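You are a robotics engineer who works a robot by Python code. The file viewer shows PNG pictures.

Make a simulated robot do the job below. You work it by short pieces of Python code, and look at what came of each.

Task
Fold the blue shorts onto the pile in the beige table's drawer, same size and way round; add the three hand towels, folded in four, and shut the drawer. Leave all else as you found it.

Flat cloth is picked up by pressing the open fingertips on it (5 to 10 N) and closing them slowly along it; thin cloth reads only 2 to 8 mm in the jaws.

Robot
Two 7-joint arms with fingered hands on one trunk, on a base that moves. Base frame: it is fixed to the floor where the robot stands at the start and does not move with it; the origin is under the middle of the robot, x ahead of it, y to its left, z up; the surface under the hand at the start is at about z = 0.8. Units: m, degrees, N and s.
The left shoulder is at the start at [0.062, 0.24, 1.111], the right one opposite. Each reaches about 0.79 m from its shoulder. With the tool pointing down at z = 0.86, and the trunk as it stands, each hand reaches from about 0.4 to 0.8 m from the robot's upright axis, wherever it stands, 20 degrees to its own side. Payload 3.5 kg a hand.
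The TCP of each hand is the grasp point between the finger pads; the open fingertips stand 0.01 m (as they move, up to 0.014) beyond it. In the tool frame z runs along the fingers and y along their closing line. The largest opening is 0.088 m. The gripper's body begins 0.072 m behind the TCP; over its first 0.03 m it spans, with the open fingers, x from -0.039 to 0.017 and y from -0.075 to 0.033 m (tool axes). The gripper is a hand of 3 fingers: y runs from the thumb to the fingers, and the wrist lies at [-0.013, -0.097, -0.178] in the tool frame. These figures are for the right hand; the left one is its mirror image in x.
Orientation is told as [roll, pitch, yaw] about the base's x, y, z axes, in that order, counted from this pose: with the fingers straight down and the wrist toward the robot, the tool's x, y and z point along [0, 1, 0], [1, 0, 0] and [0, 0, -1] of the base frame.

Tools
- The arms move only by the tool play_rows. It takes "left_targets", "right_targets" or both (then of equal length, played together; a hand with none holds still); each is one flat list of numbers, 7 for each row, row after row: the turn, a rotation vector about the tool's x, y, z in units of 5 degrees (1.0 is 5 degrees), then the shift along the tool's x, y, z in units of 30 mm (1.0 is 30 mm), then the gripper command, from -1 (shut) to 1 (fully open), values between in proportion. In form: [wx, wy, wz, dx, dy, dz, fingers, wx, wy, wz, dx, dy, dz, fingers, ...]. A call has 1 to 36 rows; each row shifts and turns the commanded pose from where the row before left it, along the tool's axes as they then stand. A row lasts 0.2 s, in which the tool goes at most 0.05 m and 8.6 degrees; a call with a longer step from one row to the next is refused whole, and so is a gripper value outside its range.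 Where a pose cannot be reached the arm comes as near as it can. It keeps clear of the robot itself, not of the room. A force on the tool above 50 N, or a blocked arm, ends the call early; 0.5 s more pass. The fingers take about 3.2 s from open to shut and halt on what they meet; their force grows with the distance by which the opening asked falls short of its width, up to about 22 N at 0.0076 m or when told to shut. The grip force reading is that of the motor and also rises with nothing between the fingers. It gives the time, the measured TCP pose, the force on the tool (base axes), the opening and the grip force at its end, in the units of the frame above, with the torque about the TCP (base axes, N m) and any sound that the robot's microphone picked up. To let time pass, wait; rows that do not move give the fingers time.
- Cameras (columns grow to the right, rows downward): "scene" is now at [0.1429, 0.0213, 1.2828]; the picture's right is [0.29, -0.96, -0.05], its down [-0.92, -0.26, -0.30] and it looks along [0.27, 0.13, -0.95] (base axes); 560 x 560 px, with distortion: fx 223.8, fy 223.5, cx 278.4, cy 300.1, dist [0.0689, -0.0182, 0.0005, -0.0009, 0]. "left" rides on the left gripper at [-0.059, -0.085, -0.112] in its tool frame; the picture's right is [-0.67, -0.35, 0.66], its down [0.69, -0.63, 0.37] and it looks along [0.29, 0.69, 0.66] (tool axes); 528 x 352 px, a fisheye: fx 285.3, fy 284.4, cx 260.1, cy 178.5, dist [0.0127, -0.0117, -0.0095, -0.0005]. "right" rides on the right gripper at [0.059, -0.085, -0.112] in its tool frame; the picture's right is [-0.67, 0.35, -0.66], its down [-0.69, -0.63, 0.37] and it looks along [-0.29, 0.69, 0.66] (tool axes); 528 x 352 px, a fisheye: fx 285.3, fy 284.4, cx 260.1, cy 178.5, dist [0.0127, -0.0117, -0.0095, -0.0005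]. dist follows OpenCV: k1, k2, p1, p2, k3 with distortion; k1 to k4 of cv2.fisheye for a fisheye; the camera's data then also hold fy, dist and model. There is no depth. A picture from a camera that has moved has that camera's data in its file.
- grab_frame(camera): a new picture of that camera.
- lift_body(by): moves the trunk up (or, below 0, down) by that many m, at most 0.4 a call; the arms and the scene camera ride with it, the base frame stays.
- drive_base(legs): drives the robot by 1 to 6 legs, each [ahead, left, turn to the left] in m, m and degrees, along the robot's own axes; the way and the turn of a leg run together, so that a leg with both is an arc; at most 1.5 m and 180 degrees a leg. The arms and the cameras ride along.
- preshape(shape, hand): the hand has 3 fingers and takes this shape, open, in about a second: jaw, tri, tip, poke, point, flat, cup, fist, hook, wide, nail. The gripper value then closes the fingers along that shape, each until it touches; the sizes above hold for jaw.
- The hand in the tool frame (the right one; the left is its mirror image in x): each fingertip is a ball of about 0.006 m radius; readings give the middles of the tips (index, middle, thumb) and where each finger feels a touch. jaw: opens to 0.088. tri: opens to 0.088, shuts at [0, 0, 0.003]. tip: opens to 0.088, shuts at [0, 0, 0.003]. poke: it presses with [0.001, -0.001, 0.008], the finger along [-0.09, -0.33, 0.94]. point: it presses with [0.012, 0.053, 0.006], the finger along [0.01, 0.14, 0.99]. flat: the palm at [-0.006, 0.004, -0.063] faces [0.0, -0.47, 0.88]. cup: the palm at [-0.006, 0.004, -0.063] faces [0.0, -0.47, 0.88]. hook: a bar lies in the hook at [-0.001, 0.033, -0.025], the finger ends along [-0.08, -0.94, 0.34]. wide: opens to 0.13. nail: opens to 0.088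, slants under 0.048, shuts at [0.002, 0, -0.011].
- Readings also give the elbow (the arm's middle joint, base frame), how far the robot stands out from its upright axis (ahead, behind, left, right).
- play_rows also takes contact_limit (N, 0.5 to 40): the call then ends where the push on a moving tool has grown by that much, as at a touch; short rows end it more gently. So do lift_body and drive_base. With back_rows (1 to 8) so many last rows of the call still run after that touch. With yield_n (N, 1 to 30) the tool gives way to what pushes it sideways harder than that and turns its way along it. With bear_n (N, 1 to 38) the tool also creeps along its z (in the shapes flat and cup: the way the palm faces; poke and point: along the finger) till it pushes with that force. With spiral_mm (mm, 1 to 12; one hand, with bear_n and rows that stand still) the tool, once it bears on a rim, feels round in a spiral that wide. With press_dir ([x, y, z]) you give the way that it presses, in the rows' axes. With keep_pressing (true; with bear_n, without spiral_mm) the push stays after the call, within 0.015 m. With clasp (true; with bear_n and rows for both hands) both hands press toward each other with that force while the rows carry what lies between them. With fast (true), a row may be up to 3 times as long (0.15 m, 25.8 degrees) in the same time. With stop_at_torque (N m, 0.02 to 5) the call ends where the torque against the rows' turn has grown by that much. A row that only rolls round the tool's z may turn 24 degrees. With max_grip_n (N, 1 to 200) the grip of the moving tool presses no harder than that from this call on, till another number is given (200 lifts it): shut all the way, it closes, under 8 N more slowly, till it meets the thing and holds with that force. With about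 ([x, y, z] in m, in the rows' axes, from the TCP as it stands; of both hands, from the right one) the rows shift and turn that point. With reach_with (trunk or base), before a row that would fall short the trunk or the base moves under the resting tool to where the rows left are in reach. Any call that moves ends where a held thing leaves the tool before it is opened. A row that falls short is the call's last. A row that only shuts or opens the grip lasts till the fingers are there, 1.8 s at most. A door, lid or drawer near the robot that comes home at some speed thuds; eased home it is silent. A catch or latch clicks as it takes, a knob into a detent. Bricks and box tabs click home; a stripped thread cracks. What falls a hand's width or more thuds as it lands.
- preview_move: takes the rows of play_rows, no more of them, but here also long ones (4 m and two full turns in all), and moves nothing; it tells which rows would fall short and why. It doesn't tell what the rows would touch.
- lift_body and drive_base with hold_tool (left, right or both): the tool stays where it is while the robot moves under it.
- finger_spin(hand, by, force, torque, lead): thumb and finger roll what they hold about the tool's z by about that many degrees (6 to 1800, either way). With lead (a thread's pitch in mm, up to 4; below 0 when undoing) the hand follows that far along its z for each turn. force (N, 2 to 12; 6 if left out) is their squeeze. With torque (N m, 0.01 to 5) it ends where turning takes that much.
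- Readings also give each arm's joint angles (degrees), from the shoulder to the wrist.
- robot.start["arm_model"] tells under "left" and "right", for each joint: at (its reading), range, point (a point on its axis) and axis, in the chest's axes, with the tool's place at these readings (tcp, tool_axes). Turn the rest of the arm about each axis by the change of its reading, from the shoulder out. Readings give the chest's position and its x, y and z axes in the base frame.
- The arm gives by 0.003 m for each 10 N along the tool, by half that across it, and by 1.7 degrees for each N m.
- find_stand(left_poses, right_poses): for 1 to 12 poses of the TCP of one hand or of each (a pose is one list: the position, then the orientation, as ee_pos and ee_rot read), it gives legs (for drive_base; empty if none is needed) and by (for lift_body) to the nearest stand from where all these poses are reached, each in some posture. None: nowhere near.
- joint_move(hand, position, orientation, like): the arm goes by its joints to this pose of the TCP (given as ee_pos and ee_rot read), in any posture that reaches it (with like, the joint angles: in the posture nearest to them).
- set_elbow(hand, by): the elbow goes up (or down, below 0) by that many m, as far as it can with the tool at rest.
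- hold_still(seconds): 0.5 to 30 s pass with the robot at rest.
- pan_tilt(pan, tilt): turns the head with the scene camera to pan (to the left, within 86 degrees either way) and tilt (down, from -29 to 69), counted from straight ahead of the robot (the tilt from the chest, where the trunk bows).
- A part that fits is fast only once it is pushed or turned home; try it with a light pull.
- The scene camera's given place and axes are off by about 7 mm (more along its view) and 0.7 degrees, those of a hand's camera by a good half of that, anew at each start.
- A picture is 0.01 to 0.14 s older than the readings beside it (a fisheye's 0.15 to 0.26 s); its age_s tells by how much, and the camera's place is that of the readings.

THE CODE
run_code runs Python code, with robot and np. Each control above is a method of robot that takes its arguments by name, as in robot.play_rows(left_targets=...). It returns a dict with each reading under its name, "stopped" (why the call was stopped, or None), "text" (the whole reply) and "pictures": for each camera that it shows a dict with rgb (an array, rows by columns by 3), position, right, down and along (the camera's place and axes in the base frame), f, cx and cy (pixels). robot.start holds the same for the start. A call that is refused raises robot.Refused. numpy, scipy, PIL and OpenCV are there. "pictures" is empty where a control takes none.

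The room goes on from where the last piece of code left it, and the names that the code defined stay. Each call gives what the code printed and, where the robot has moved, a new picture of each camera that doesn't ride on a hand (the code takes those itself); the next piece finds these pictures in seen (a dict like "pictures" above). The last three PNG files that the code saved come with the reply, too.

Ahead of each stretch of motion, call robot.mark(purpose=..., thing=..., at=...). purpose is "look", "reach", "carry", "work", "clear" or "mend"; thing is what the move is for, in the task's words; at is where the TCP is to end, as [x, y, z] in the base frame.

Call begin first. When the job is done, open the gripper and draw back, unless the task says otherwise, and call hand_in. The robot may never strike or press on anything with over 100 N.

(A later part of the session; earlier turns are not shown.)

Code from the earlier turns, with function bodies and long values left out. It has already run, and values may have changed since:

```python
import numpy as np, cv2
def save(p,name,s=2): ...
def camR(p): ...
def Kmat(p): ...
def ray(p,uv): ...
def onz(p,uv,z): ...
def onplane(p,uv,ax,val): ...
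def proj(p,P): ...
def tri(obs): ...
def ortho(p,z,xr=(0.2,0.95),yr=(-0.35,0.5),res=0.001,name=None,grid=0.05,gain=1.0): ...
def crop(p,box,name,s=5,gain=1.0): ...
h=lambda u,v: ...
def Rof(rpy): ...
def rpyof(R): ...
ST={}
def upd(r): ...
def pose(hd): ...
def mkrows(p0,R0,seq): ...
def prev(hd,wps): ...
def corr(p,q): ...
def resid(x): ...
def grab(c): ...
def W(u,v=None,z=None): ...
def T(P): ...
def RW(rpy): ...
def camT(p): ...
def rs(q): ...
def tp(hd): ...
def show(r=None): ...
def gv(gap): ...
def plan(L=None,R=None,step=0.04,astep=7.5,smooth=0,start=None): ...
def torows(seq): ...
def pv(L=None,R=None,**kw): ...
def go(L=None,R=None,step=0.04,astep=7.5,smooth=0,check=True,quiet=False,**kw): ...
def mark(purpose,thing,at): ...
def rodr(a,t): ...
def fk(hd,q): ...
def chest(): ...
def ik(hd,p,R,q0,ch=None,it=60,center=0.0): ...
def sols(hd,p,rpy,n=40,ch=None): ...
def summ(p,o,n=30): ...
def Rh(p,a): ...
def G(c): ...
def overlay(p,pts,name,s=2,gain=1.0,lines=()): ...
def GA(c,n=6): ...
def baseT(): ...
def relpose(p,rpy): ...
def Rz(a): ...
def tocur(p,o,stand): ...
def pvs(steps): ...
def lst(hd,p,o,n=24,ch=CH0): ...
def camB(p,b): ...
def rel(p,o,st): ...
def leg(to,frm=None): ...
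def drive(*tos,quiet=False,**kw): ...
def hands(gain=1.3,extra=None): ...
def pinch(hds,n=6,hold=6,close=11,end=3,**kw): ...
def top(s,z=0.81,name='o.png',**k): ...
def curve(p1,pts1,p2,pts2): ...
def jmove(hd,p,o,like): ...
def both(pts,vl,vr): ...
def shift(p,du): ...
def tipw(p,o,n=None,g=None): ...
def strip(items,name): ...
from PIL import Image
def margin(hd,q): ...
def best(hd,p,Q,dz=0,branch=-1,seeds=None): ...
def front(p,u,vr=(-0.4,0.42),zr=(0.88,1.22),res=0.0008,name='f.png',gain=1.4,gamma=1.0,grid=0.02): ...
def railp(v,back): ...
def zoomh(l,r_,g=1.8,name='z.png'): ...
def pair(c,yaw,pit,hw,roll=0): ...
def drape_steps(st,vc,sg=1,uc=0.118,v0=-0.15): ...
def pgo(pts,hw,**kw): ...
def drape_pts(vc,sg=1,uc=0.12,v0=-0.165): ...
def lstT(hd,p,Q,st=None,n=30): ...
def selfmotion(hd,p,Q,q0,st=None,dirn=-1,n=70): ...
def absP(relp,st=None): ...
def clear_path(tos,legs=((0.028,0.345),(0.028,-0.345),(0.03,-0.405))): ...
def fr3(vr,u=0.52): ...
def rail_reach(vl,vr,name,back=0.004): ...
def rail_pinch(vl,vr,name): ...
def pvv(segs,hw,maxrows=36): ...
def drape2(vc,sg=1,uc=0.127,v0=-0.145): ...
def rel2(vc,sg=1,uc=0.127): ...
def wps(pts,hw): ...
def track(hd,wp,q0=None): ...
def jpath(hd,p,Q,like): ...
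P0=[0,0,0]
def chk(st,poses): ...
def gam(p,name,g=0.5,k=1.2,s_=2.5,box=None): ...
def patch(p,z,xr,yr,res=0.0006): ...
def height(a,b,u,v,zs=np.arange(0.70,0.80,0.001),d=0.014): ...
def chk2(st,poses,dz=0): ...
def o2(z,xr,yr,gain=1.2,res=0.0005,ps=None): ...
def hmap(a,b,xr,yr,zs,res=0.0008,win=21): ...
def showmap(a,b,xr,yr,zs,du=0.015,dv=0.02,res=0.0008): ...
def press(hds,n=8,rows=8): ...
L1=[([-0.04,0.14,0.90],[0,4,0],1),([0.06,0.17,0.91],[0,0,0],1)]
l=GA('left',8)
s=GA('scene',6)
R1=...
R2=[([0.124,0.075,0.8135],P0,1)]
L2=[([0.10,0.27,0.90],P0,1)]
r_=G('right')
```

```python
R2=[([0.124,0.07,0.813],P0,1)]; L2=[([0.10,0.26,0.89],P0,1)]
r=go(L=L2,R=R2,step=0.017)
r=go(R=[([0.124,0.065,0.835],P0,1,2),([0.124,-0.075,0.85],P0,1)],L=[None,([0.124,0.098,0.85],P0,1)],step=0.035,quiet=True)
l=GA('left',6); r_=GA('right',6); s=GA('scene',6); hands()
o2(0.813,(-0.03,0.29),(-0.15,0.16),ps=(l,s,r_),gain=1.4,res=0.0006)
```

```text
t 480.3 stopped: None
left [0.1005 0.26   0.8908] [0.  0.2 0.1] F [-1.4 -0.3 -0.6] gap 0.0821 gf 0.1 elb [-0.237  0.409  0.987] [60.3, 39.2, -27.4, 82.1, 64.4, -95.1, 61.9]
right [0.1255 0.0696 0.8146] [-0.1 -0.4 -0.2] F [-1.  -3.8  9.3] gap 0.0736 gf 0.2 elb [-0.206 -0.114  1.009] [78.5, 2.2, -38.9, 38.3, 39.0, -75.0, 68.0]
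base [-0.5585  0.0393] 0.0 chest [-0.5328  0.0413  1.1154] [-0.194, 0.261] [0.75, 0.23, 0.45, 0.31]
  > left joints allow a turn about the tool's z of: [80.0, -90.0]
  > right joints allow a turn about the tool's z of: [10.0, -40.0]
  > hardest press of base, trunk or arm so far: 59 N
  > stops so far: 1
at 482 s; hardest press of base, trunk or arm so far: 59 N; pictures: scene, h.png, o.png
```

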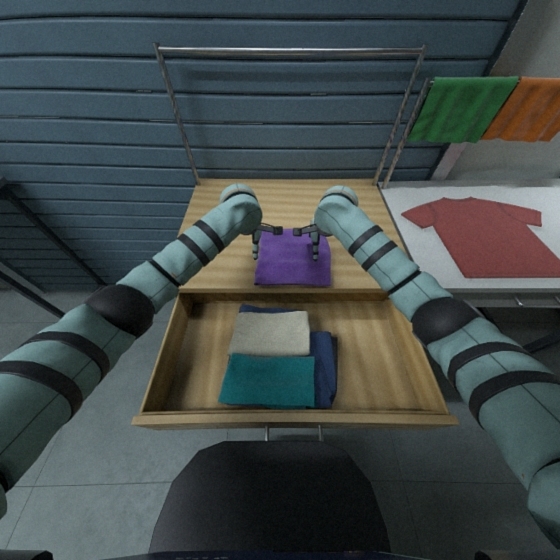

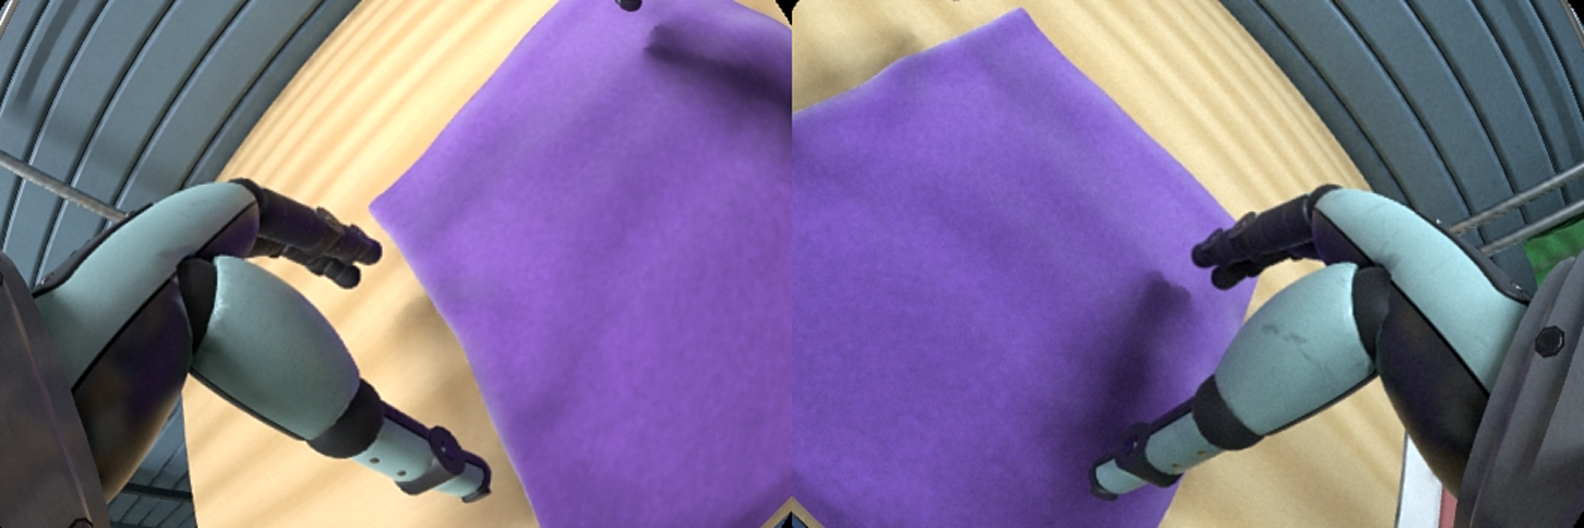

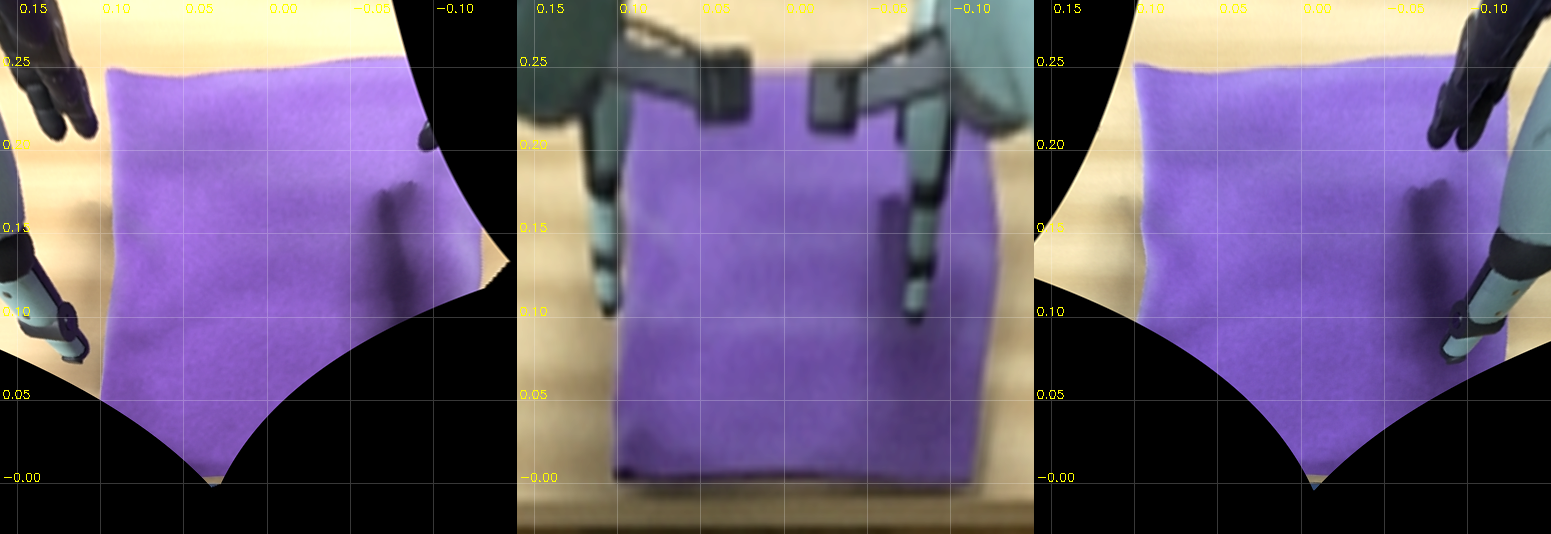

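```python
hw=0.0855
mark('reach','purple hand towel',[0.125,0.07,0.823])
pts=[((0.127,-0.015,0.838),1.3,0,1),((0.127,-0.015,0.823),1.3,0,1,2)]
print(pgo(pts+[((0.127,-0.015,0.81),1.3,0,1)],hw,dry=True))
r=pgo(pts,hw,step=0.02,quiet=True)
r=pinch(['left','right'],n=8,hold=4,close=16,end=3)
hands(); Image.open('h.png').save('h0.png')
mark('work','purple hand towel',[-0.095,0.12,0.776])
r=pgo([((0.127,-0.015,0.87),1.3,0,-1),((0.10,-0.005,0.935),1,6,-1)],hw,step=0.018,smooth=1)
l=GA('left',3); r_=GA('right',3); hands(); s=GA('scene',3); crop(s,(220,180,360,310),'c.png',7,1.6)
```

```text
4 rows; every row is in reach
t 492.3 stopped: None
left [0.1254 0.0711 0.8138] [ 0.1 -0.3  1.1] F [-0.8  1.6  8. ] gap 0.0129 gf 22.4 elb [-0.204  0.255  0.988] [72.1, 12.1, -40.0, 52.4, 43.8, -80.3, 69.3]
right [ 0.1285 -0.0985  0.815 ] [0.1 0.1 1.3] F [-2.  -1.   6.8] gap 0.0126 gf 21.8 elb [-0.22  -0.252  0.967] [63.3, 24.4, -32.2, 64.0, 49.3, -80.6, 56.9]
base [-0.5585  0.0394] 0.0 chest [-0.5337  0.0413  1.1155] [-0.194, 0.261] [0.74, 0.23, 0.3, 0.37]
  > left_mean force: [-0.51, -0.23, 6.66]
  > right_mean force: [-2.74, -0.97, 6.63]
  > left joints allow a turn about the tool's z of: [60.0, -30.0]
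  > right joints allow a turn about the tool's z of: [60.0, -60.0]
  > hardest press of base, trunk or arm so far: 59 N
  > stops so far: 1
t 494.4 stopped: None
left [0.0983 0.0806 0.9307] [-0.2  6.1  0.9] F [-0.9 -3.1 -1.6] gap 0.0118 gf 21.8 elb [-0.19   0.265  1.018] [76.7, 14.7, -27.9, 65.9, 61.2, -112.0, 76.6]
right [ 0.102  -0.0917  0.9317] [0.2 5.8 1.1] F [-2.8  2.6 -1.4] gap 0.0118 gf 22.0 elb [-0.2   -0.25   1.007] [70.7, 26.0, -24.5, 74.1, 67.4, -111.5, 68.7]
base [-0.5585  0.0394] 0.0 chest [-0.5313  0.0406  1.1154] [-0.194, 0.261] [0.71, 0.23, 0.3, 0.37]
  > left joints allow a turn about the tool's z of: [70.0, -50.0]
  > right joints allow a turn about the tool's z of: [70.0, -70.0]
  > hardest press of base, trunk or arm so far: 59 N
  > stops so far: 1
at 495 s; hardest press of base, trunk or arm so far: 59 N; pictures: scene, h0.png, h.png, c.png
```

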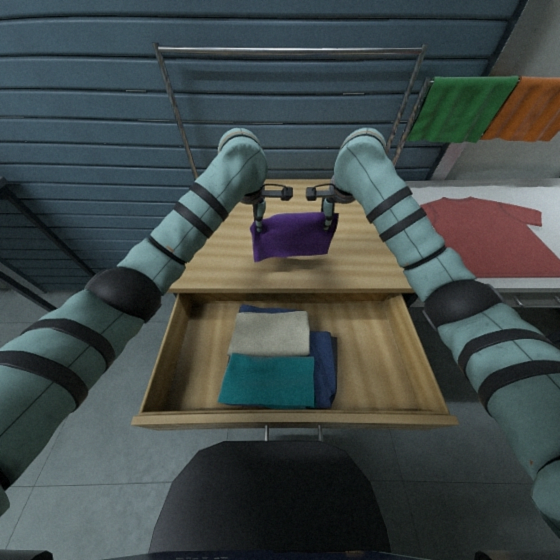

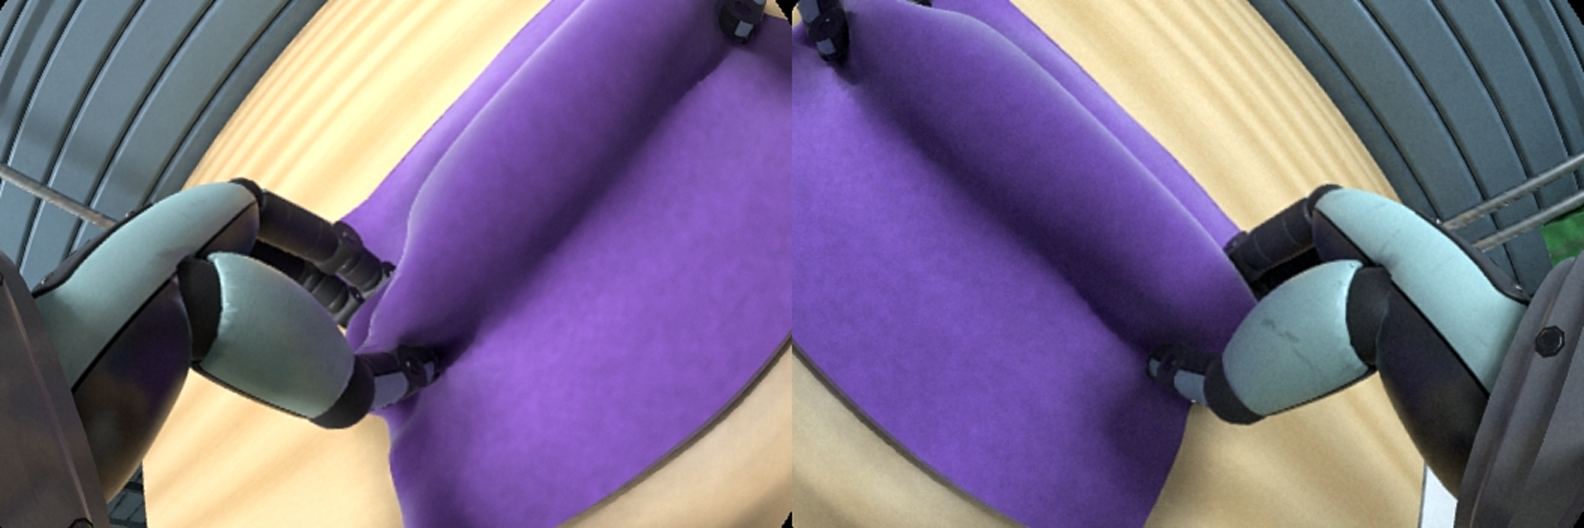

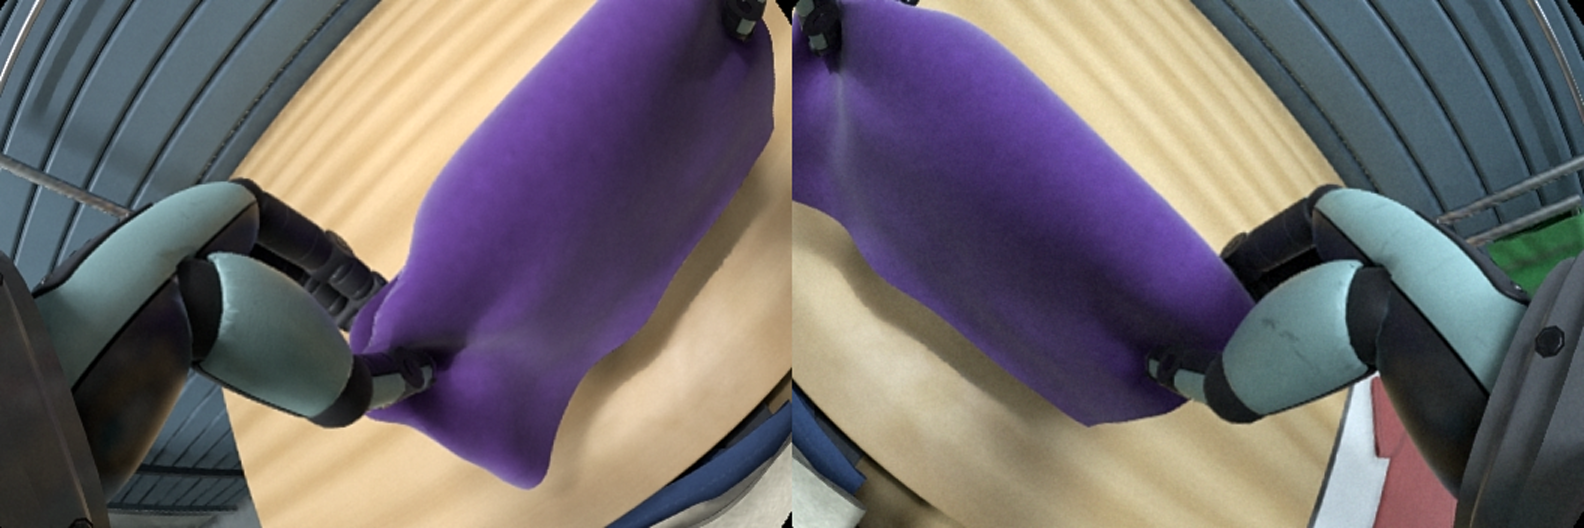

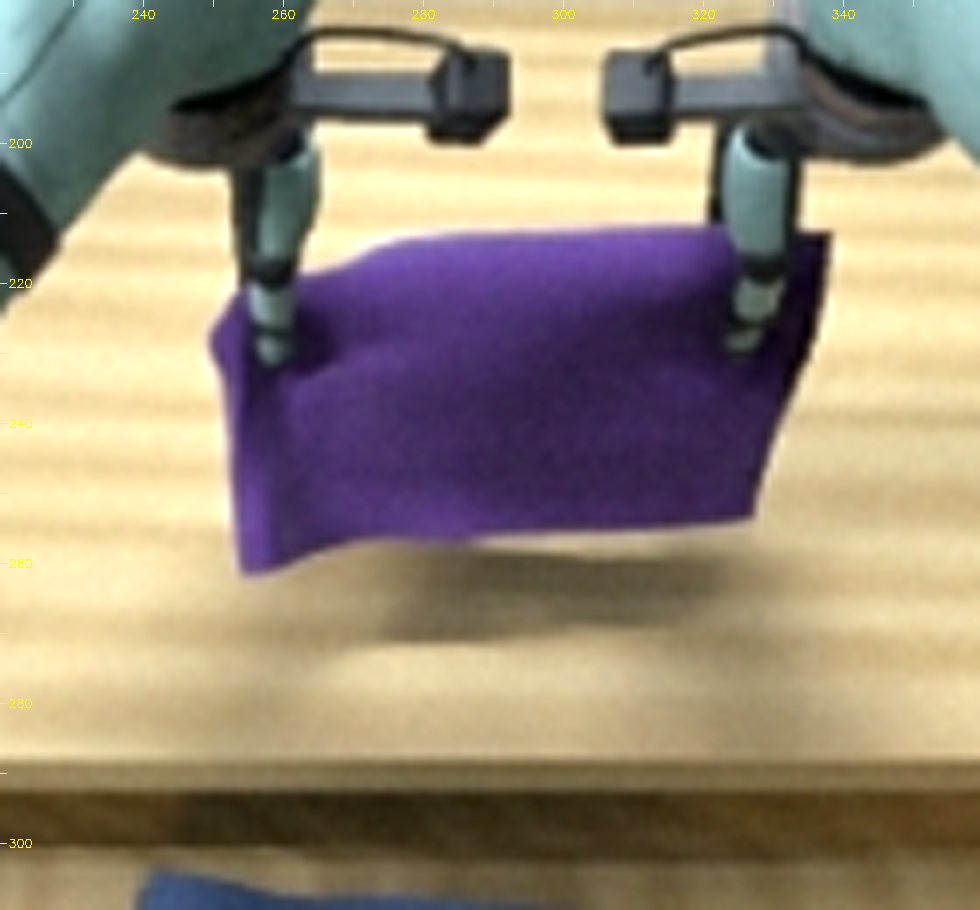

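```python
l=GA('left',10); r_=GA('right',10); s=GA('scene',10)
gam(l,'l.png',g=0.65,k=1.25,s_=6,box=(210,90,400,340)); gam(r_,'r.png',g=0.65,k=1.25,s_=8,box=(0,0,140,150)); gam(s,'c.png',g=0.6,k=1.4,s_=12,box=(240,200,345,270))
print(ST['left_fingertips'],ST['right_fingertips'])
print(tri([(l,(353,325)),(s,(255,262))]))
```

```text
[[-0.0022, 0.0113, 0.0034], [0.0089, 0.012, 0.0028], [0.0005, -0.01, 0.002]] [[0.0025, 0.0113, 0.0034], [-0.0094, 0.0124, 0.0023], [0.0001, -0.0061, 0.0013]]
(array([0.0394, 0.0943, 0.8631]), [0.0016, 0.0016])
at 497 s; hardest press of base, trunk or arm so far: 59 N; pictures: l.png, r.png, c.png
```

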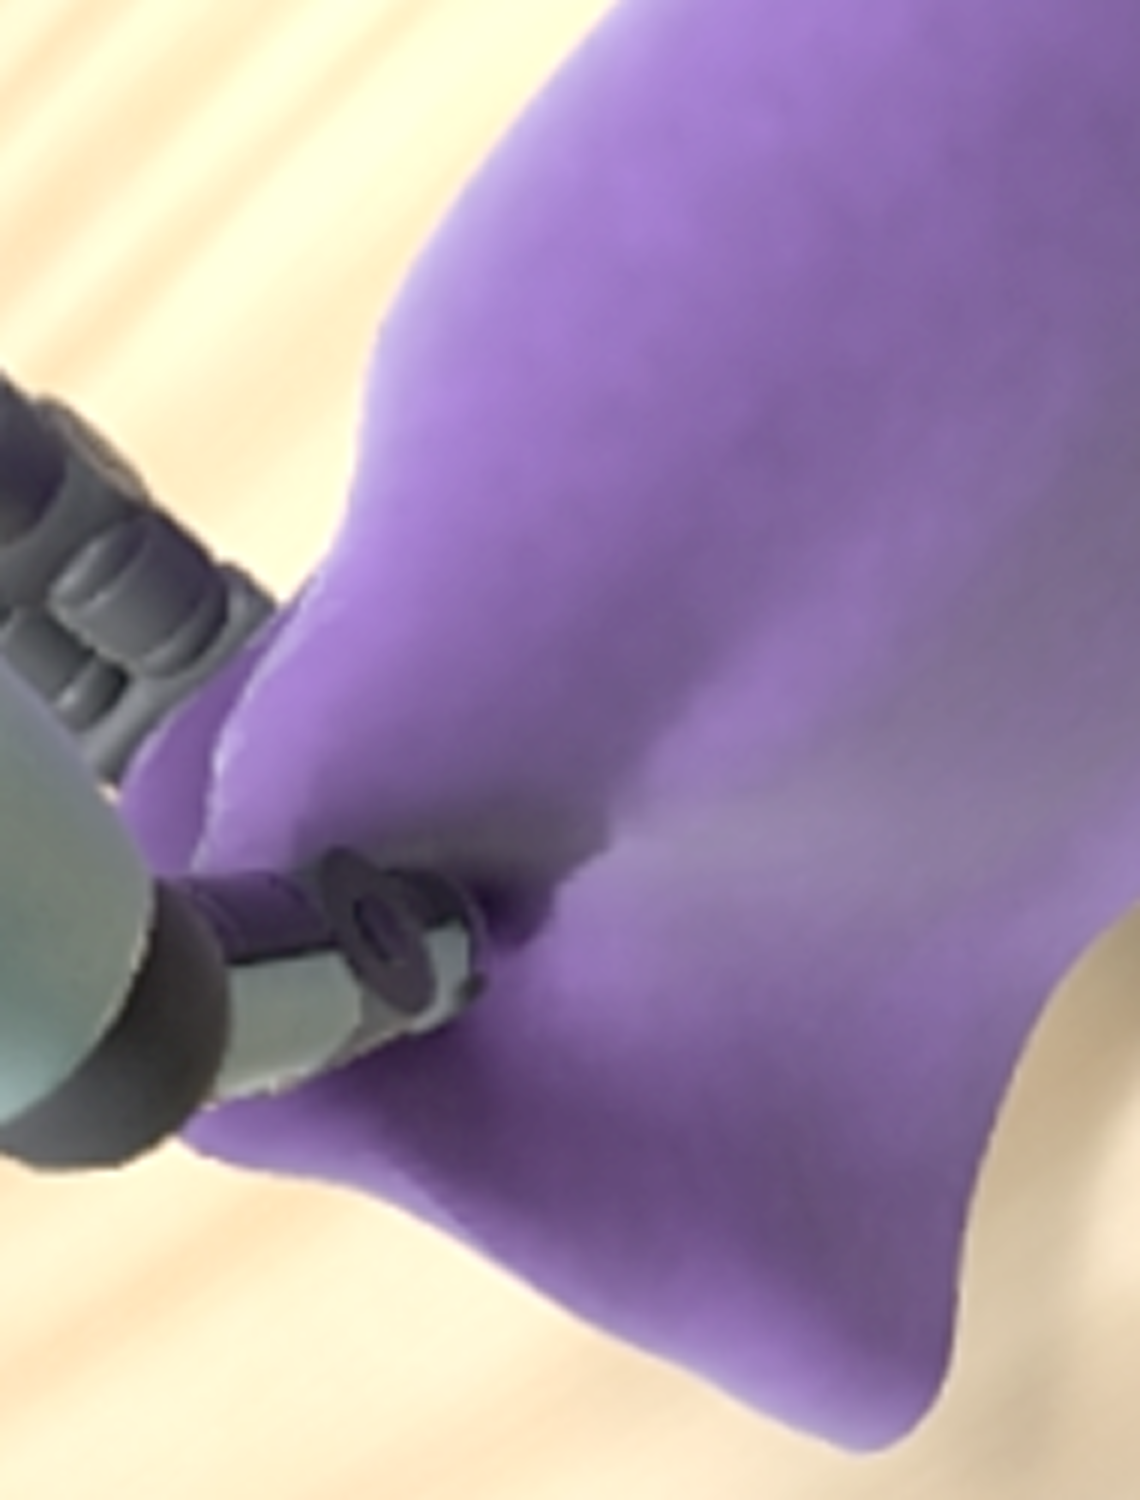

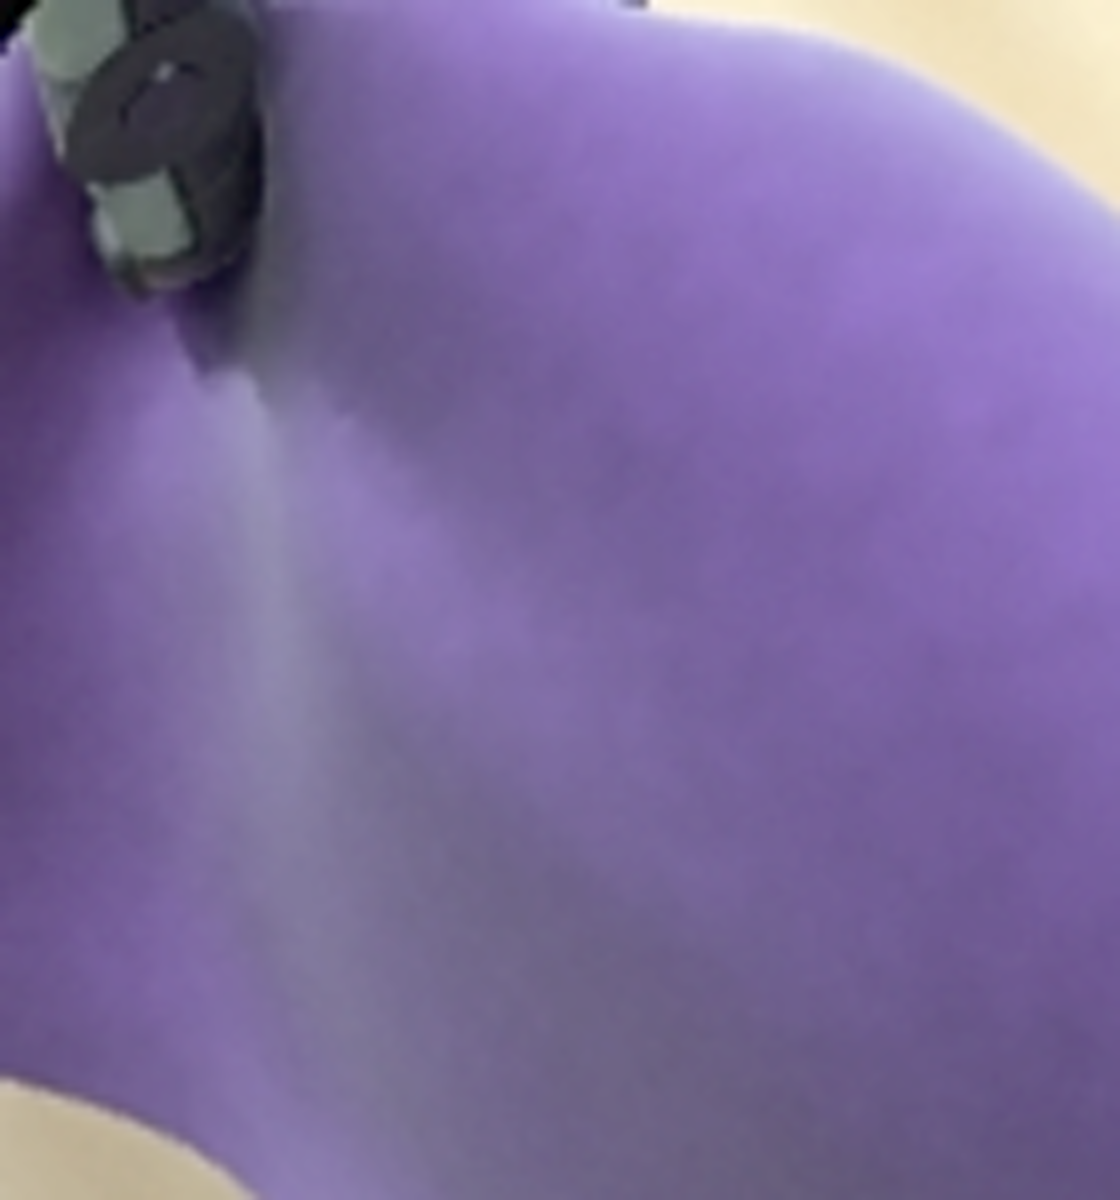

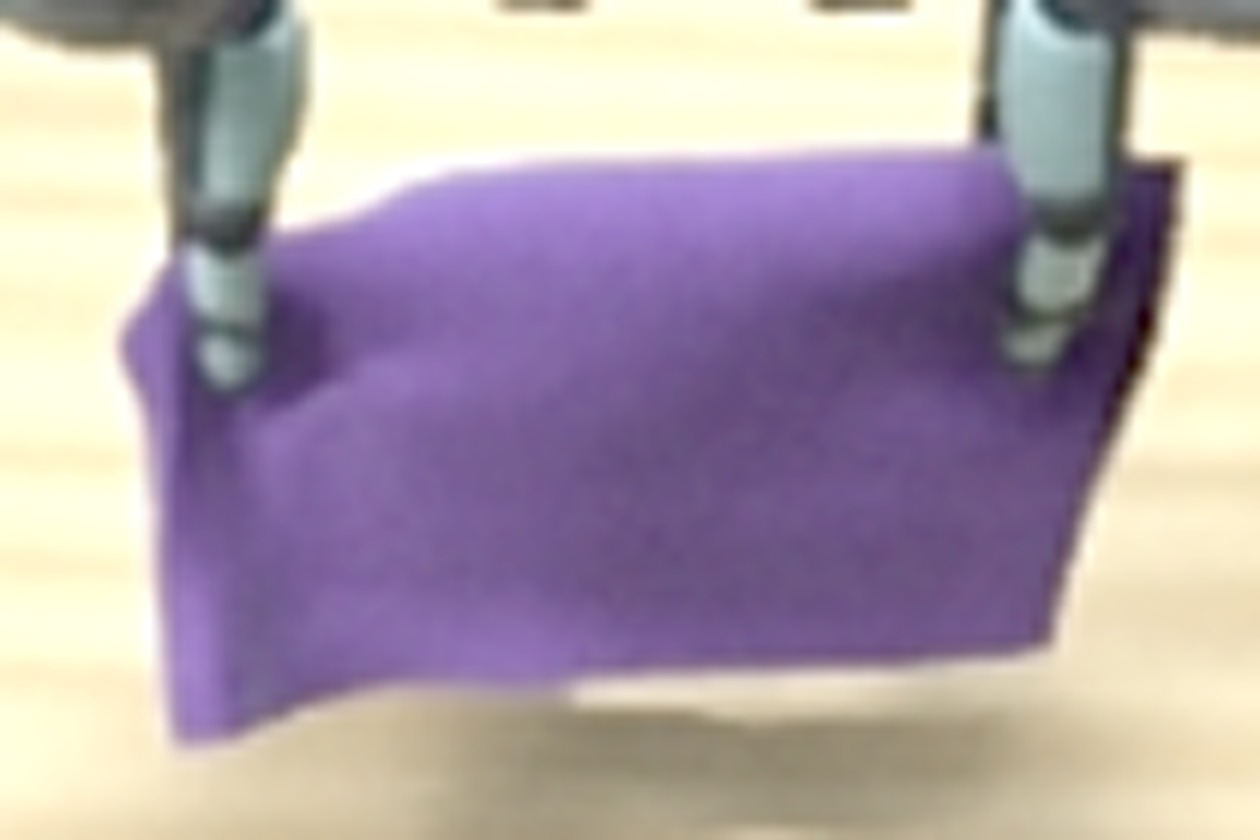

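```python
pl,Ql=tp('left')
px=np.array([(150,205),(200,184),(243,179),(262,192),(300,212),(335,230),(350,248),(372,268),(390,282)])/1.5
d=ray(l,px); o=Ql.T@(l['position']-pl); dt=d@Ql
for x0 in(-0.005,0.0):
    P=o+dt*((x0-o[0])/dt[:,0])[:,None]; print(np.round(P[:,1:],3).tolist())
px=np.array([(1560,290),(1440,212),(1385,190),(1325,184),(1308,198),(1270,218),(1238,232),(1225,250)],float); px[:,0]-=792; px/=1.5
pr,Qr=tp('right'); d=ray(r_,px); o=Qr.T@(r_['position']-pr); dt=d@Qr
P=o+dt*((0.005-o[0])/dt[:,0])[:,None]; print(np.round(P[:,1:],3).tolist())
```

```text
[[0.007, -0.094], [0.031, -0.08], [0.052, -0.062], [0.05, -0.054], [0.051, -0.036], [0.053, -0.017], [0.044, -0.012], [0.037, -0.002], [0.034, 0.007]]
[[0.016, -0.092], [0.042, -0.077], [0.065, -0.058], [0.063, -0.049], [0.064, -0.029], [0.066, -0.008], [0.057, -0.003], [0.049, 0.008], [0.045, 0.017]]
[[-0.034, -0.118], [0.003, -0.1], [0.026, -0.085], [0.052, -0.061], [0.049, -0.054], [0.05, -0.035], [0.054, -0.017], [0.044, -0.013]]
at 497 s; hardest press of base, trunk or arm so far: 59 N; pictures: none, as the robot has not moved
```

```python
vc=0.037
car=[((-0.02,0.02,0.935),0,24,-1),((-0.14,vc,0.905),-1,38,-1),((-0.18,vc,0.868),-1,42,-1)]
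lay=[((-0.17,vc,0.845),-1,42,-1),((-0.13,vc,0.822),-1,38,-1),((-0.095,vc,0.797),-1,32,-1),((-0.07,vc,0.777),-1,26,-1,3)]
out=[((-0.068,vc,0.785),-1,25,gv(0.03),5),((-0.063,vc,0.803),-1,24,None,2),((-0.04,vc,0.824),-1,22,None,3),((-0.06,vc,0.87),-1,16,None)]
print(pgo(car+lay+out,hw,dry=True,step=0.03,smooth=1))
mark('carry','purple hand towel',[-0.07,0.122,0.777])
r=pgo(car,hw,step=0.03,smooth=1,quiet=True)
hands(1.5); Image.open('h.png').save('h0.png')
mark('work','purple hand towel',[-0.07,0.122,0.777])
r=pgo(lay,hw,step=0.014,smooth=1)
l=GA('left',3); r_=GA('right',3); hands(1.5); s=GA('scene',4); crop(s,(190,270,380,430),'c.png',6,2.0)
```

```text
32 rows; every row is in reach
t 503.9 stopped: None
left [-0.0679  0.1224  0.7766] [ 0.1 26.1 -0.6] F [-2.5  0.7 -1.8] gap 0.0063 gf 22.2 elb [-0.258  0.352  0.922] [52.7, 25.7, -40.0, 93.4, 81.6, -123.6, 95.4]
right [-0.0708 -0.0489  0.777 ] [-0.2 26.2 -1. ] F [-1.7 -1.6  1.1] gap 0.0063 gf 21.6 elb [-0.261 -0.278  0.922] [52.1, 27.1, -40.1, 94.8, 82.4, -123.9, 97.3]
base [-0.5585  0.0393] 0.0 chest [-0.5319  0.0409  1.1153] [-0.194, 0.261] [0.56, 0.23, 0.38, 0.39]
  > left joints allow a turn about the tool's z of: [120.0, -90.0]
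  > right joints allow a turn about the tool's z of: [90.0, -120.0]
  > hardest press of base, trunk or arm so far: 59 N
  > stops so far: 1
at 504 s; hardest press of base, trunk or arm so far: 59 N; pictures: scene, h0.png, h.png, c.png
```

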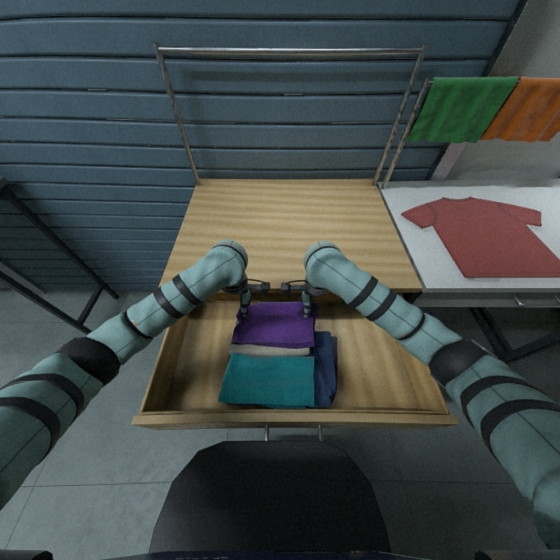

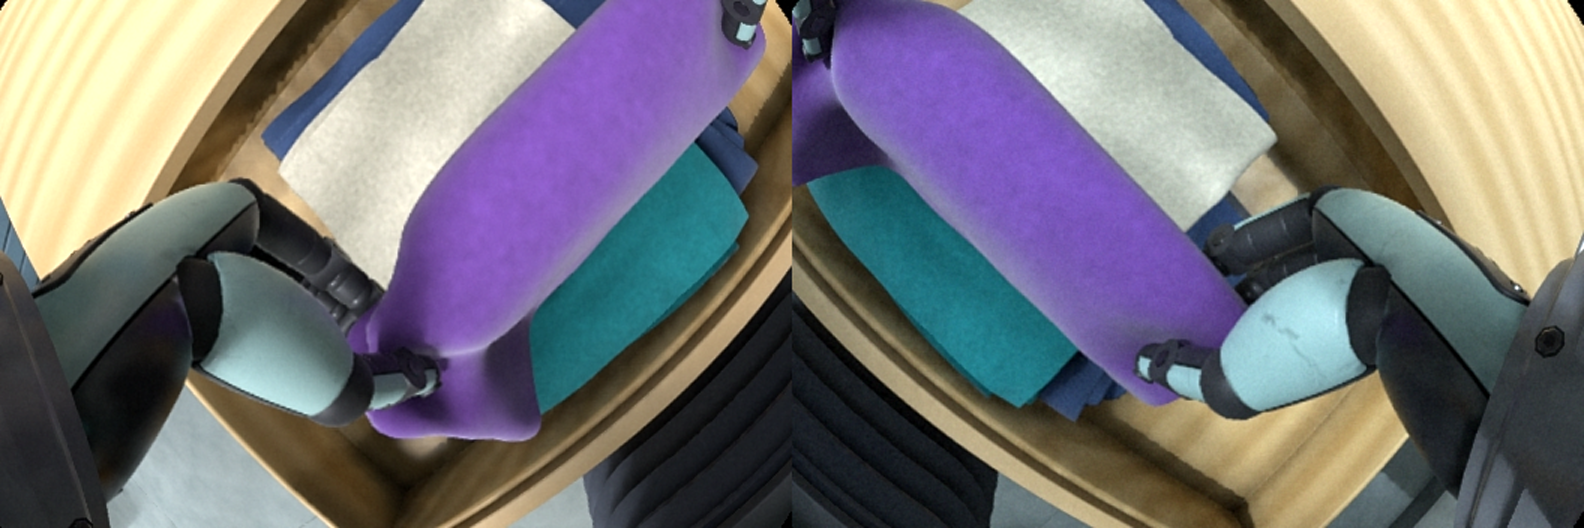

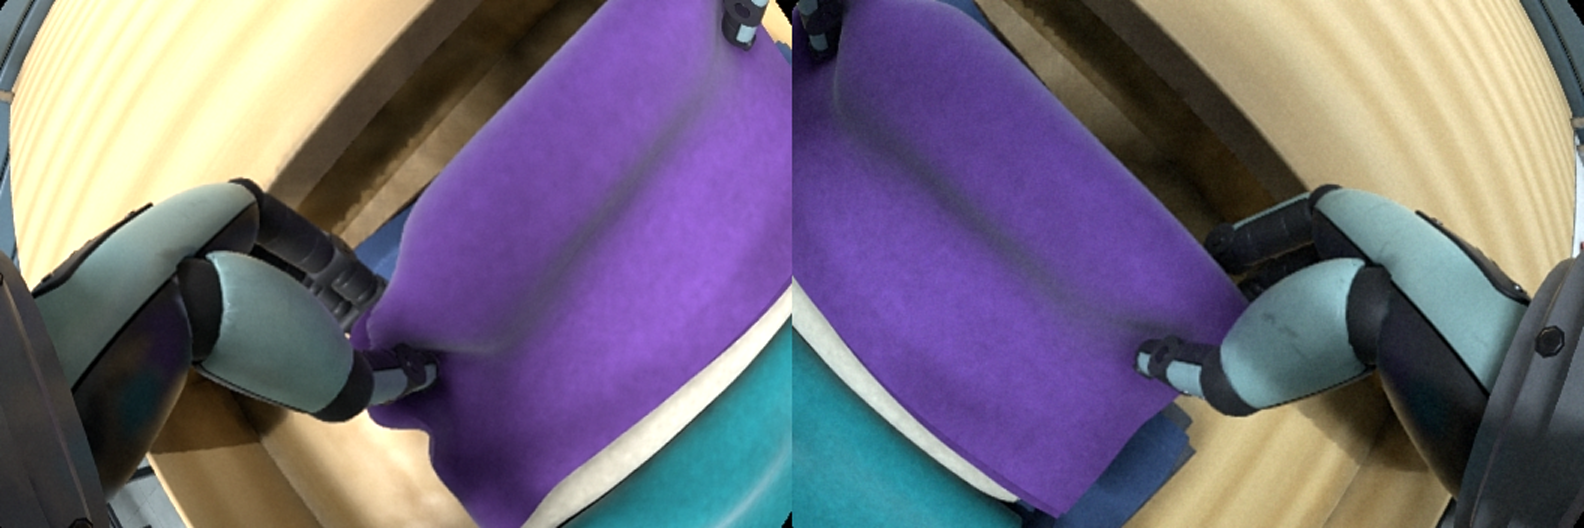

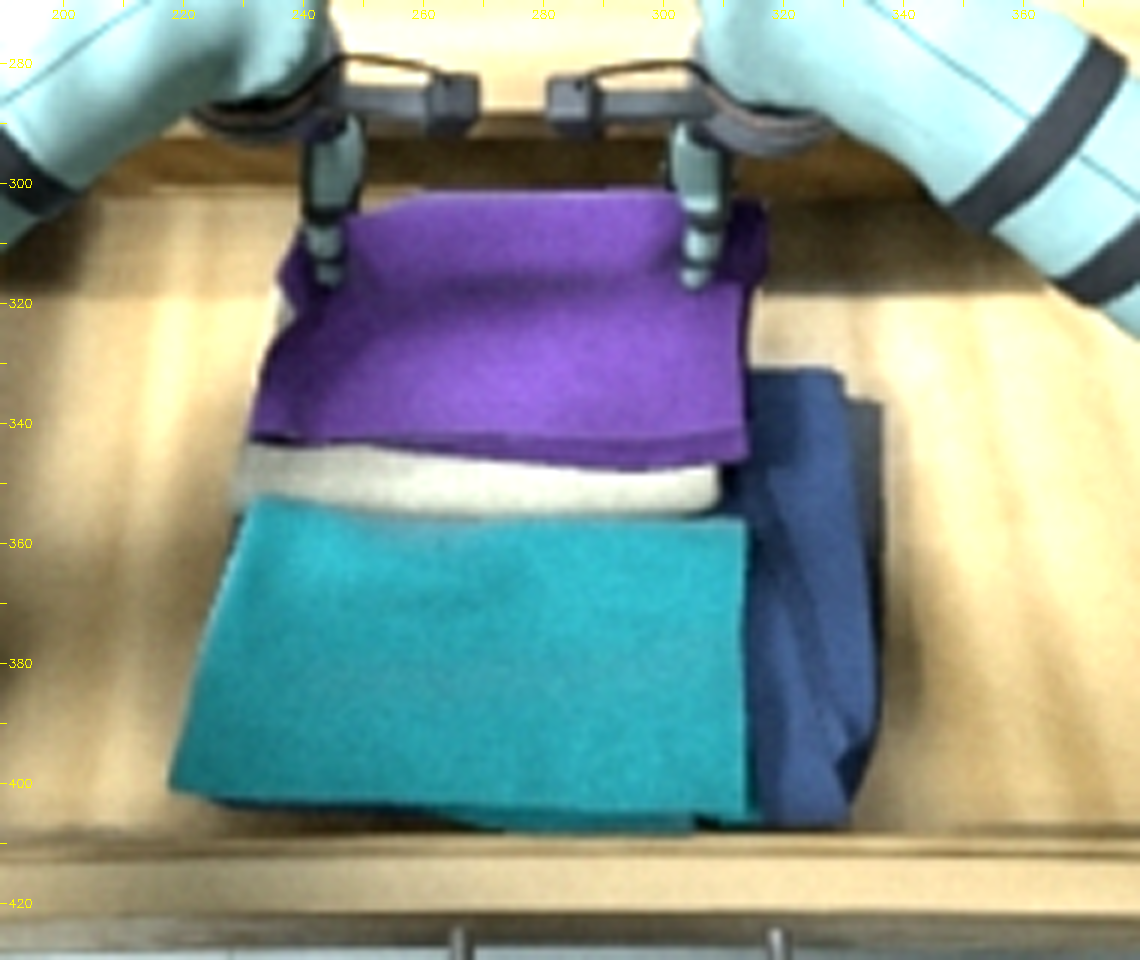

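```python
mark('clear','purple hand towel',[-0.09,0.122,0.88])
out=[((-0.068,vc,0.785),-1,25,gv(0.032),5),((-0.063,vc,0.803),-1,24,None,2),((-0.04,vc,0.824),-1,22,None,3),((-0.07,vc,0.87),-1,16,None)]
r=pgo(out,hw,step=0.025)
l=GA('left',12); r_=GA('right',12); hands(1.5); s=GA('scene',6); crop(s,(190,270,380,430),'c.png',6,2.0)
showmap(l,r_,(-0.18,0.0),(-0.08,0.16),np.arange(0.74,0.815,0.001),du=0.012)
```

```text
t 507.0 stopped: None
left [-0.0691  0.1217  0.869 ] [ 0.  15.9 -1.1] F [-1.2  1.1 -1.9] gap 0.0329 gf 0.2 elb [-0.237  0.372  0.958] [58.9, 31.4, -39.2, 108.2, 91.0, -134.8, 110.4]
right [-0.0716 -0.0492  0.8702] [ 0.2 15.7 -0.8] F [-3.2 -1.5 -1.2] gap 0.0333 gf 0.0 elb [-0.24  -0.297  0.958] [58.1, 32.6, -38.7, 109.7, 91.9, -135.8, 112.7]
base [-0.5585  0.0393] 0.0 chest [-0.5321  0.0409  1.1152] [-0.194, 0.261] [0.55, 0.23, 0.4, 0.41]
  > left joints allow a turn about the tool's z of: [130.0, -90.0]
  > right joints allow a turn about the tool's z of: [90.0, -130.0]
  > hardest press of base, trunk or arm so far: 59 N
  > stops so far: 1
        150  130  110   90   70   50   30   10  -10  -30  -50  -70
-0.010  757    .  814  797  798  798  800  795  807  808  740  746
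-0.022  741    .  802  803  803  752  804  747  740  751  758  764
-0.034  814    .  766    .  754  765  767  765  765  764  764  773
-0.046    .    .  770  779  782  773  770  794  793  791  790  773
-0.058    .  756    .  793  776  771  768  769  769  771  769  768
-0.070    .  786  800  775  771  767  767  769  769  768  780  767
-0.082    .  783  777  769  764  765  767  768  769  769  778  766
-0.094  779  782  775  768  765  766  768  769  768  767  768  766
-0.106    .  785  772  769  766  768  770  770  768  768  774  768
-0.118    .    .  774  769  767  769  770  770  768  769  776    .
-0.130    .    .    .  771  770  770  772  771  770  771    .    .
-0.142    .    .    .  751  744  748  761  772  770  752    .  772
-0.154    .    .    .  740  747  752  755  754  756  740    .    .
-0.166    .    .    .  740  755  753  749  748  741    .    .    .
-0.178    .    .    .  742  748  748  748  750  740  745    .    .
at 507 s; hardest press of base, trunk or arm so far: 59 N; pictures: scene, h.png, c.png
```

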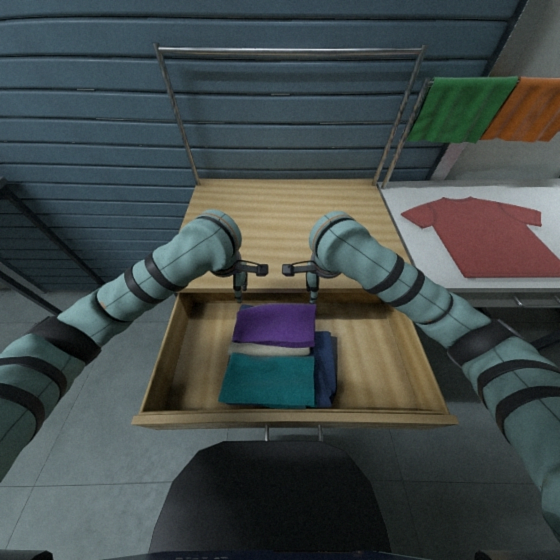

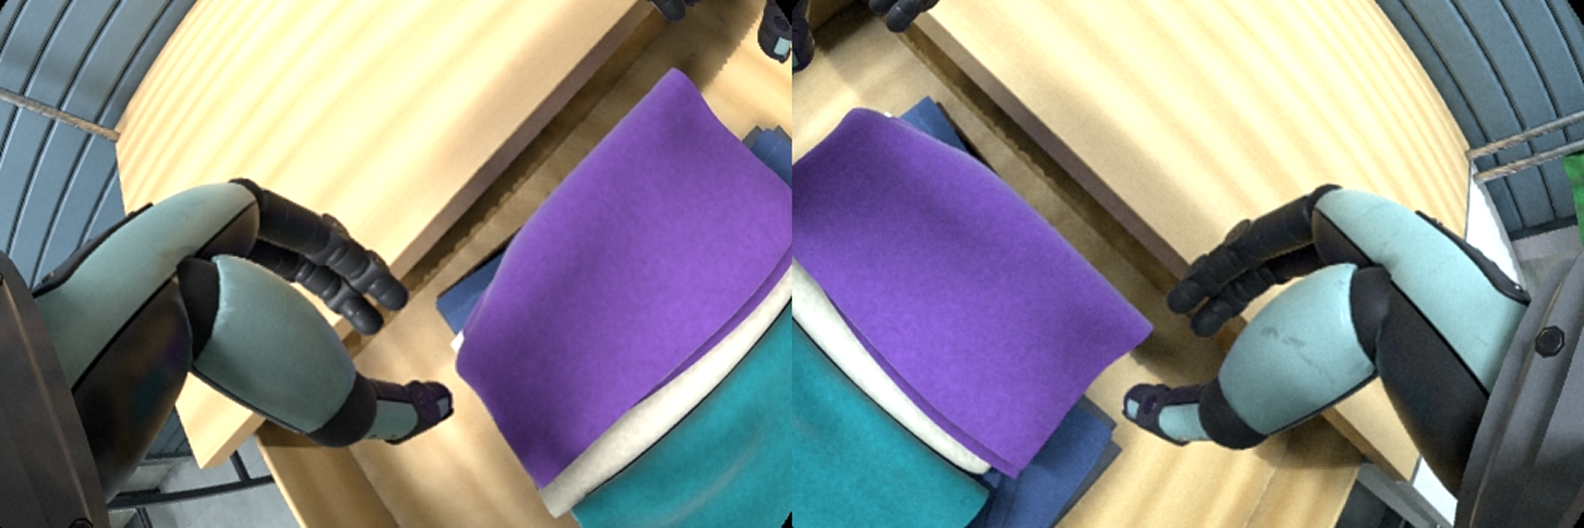

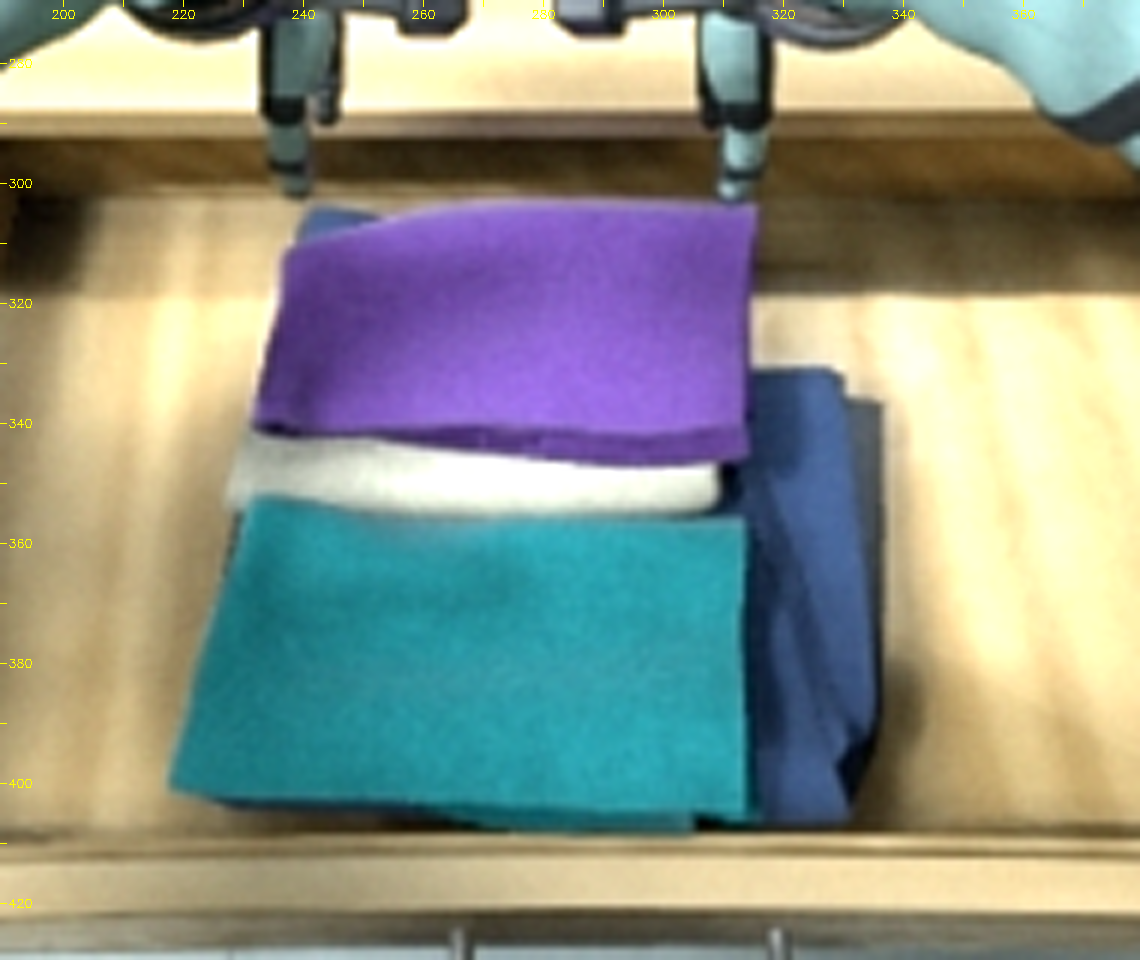

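```python
mark('look','purple hand towel',[-0.06,0.24,0.83])
L1=[([-0.07,0.20,0.87],[0,-5,-35],gv(0.03)),([-0.06,0.235,0.825],[0,-25,-75],gv(0.03))]
print(pv(L1,smooth=1)); print(track('left',L1)[::3])
r=go(L=L1,smooth=1)
l=GA('left',10); gam(l,'l.png',g=0.7,k=1.2,s_=2.8)
r_=GA('right',10); s=GA('scene',8)
```

```text
12 rows; every row is in reach
[[  54   32  -35  112   84 -130   98   94    0]
 [  41   38  -25  120   74 -109   64   92    0]
 [  30   42  -15  119   77  -86   27   91    0]
 [  26   41   -9  106  100  -77  -15   90    0]]
t 509.9 stopped: None
left [-0.0597  0.2358  0.8252] [  0.1 -25.4 -74.9] F [-0.5 -0.2  0.5] gap 0.03 gf 0.0 elb [-0.37   0.455  0.893] [27.3, 39.1, -5.9, 94.4, 119.1, -84.8, -36.4]
right [-0.0715 -0.0485  0.8701] [ 0.1 15.9 -0.8] F [-2.2 -1.9 -0.5] gap 0.0333 gf 0.1 elb [-0.24  -0.297  0.958] [58.1, 32.6, -38.6, 109.5, 91.8, -135.7, 112.6]
base [-0.5585  0.0393] 0.0 chest [-0.5323  0.0417  1.1156] [-0.194, 0.261] [0.55, 0.23, 0.49, 0.41]
  > left joints allow a turn about the tool's z of: [210.0, -150.0]
  > hardest press of base, trunk or arm so far: 59 N
  > stops so far: 1
at 510 s; hardest press of base, trunk or arm so far: 59 N; pictures: scene, l.png
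```

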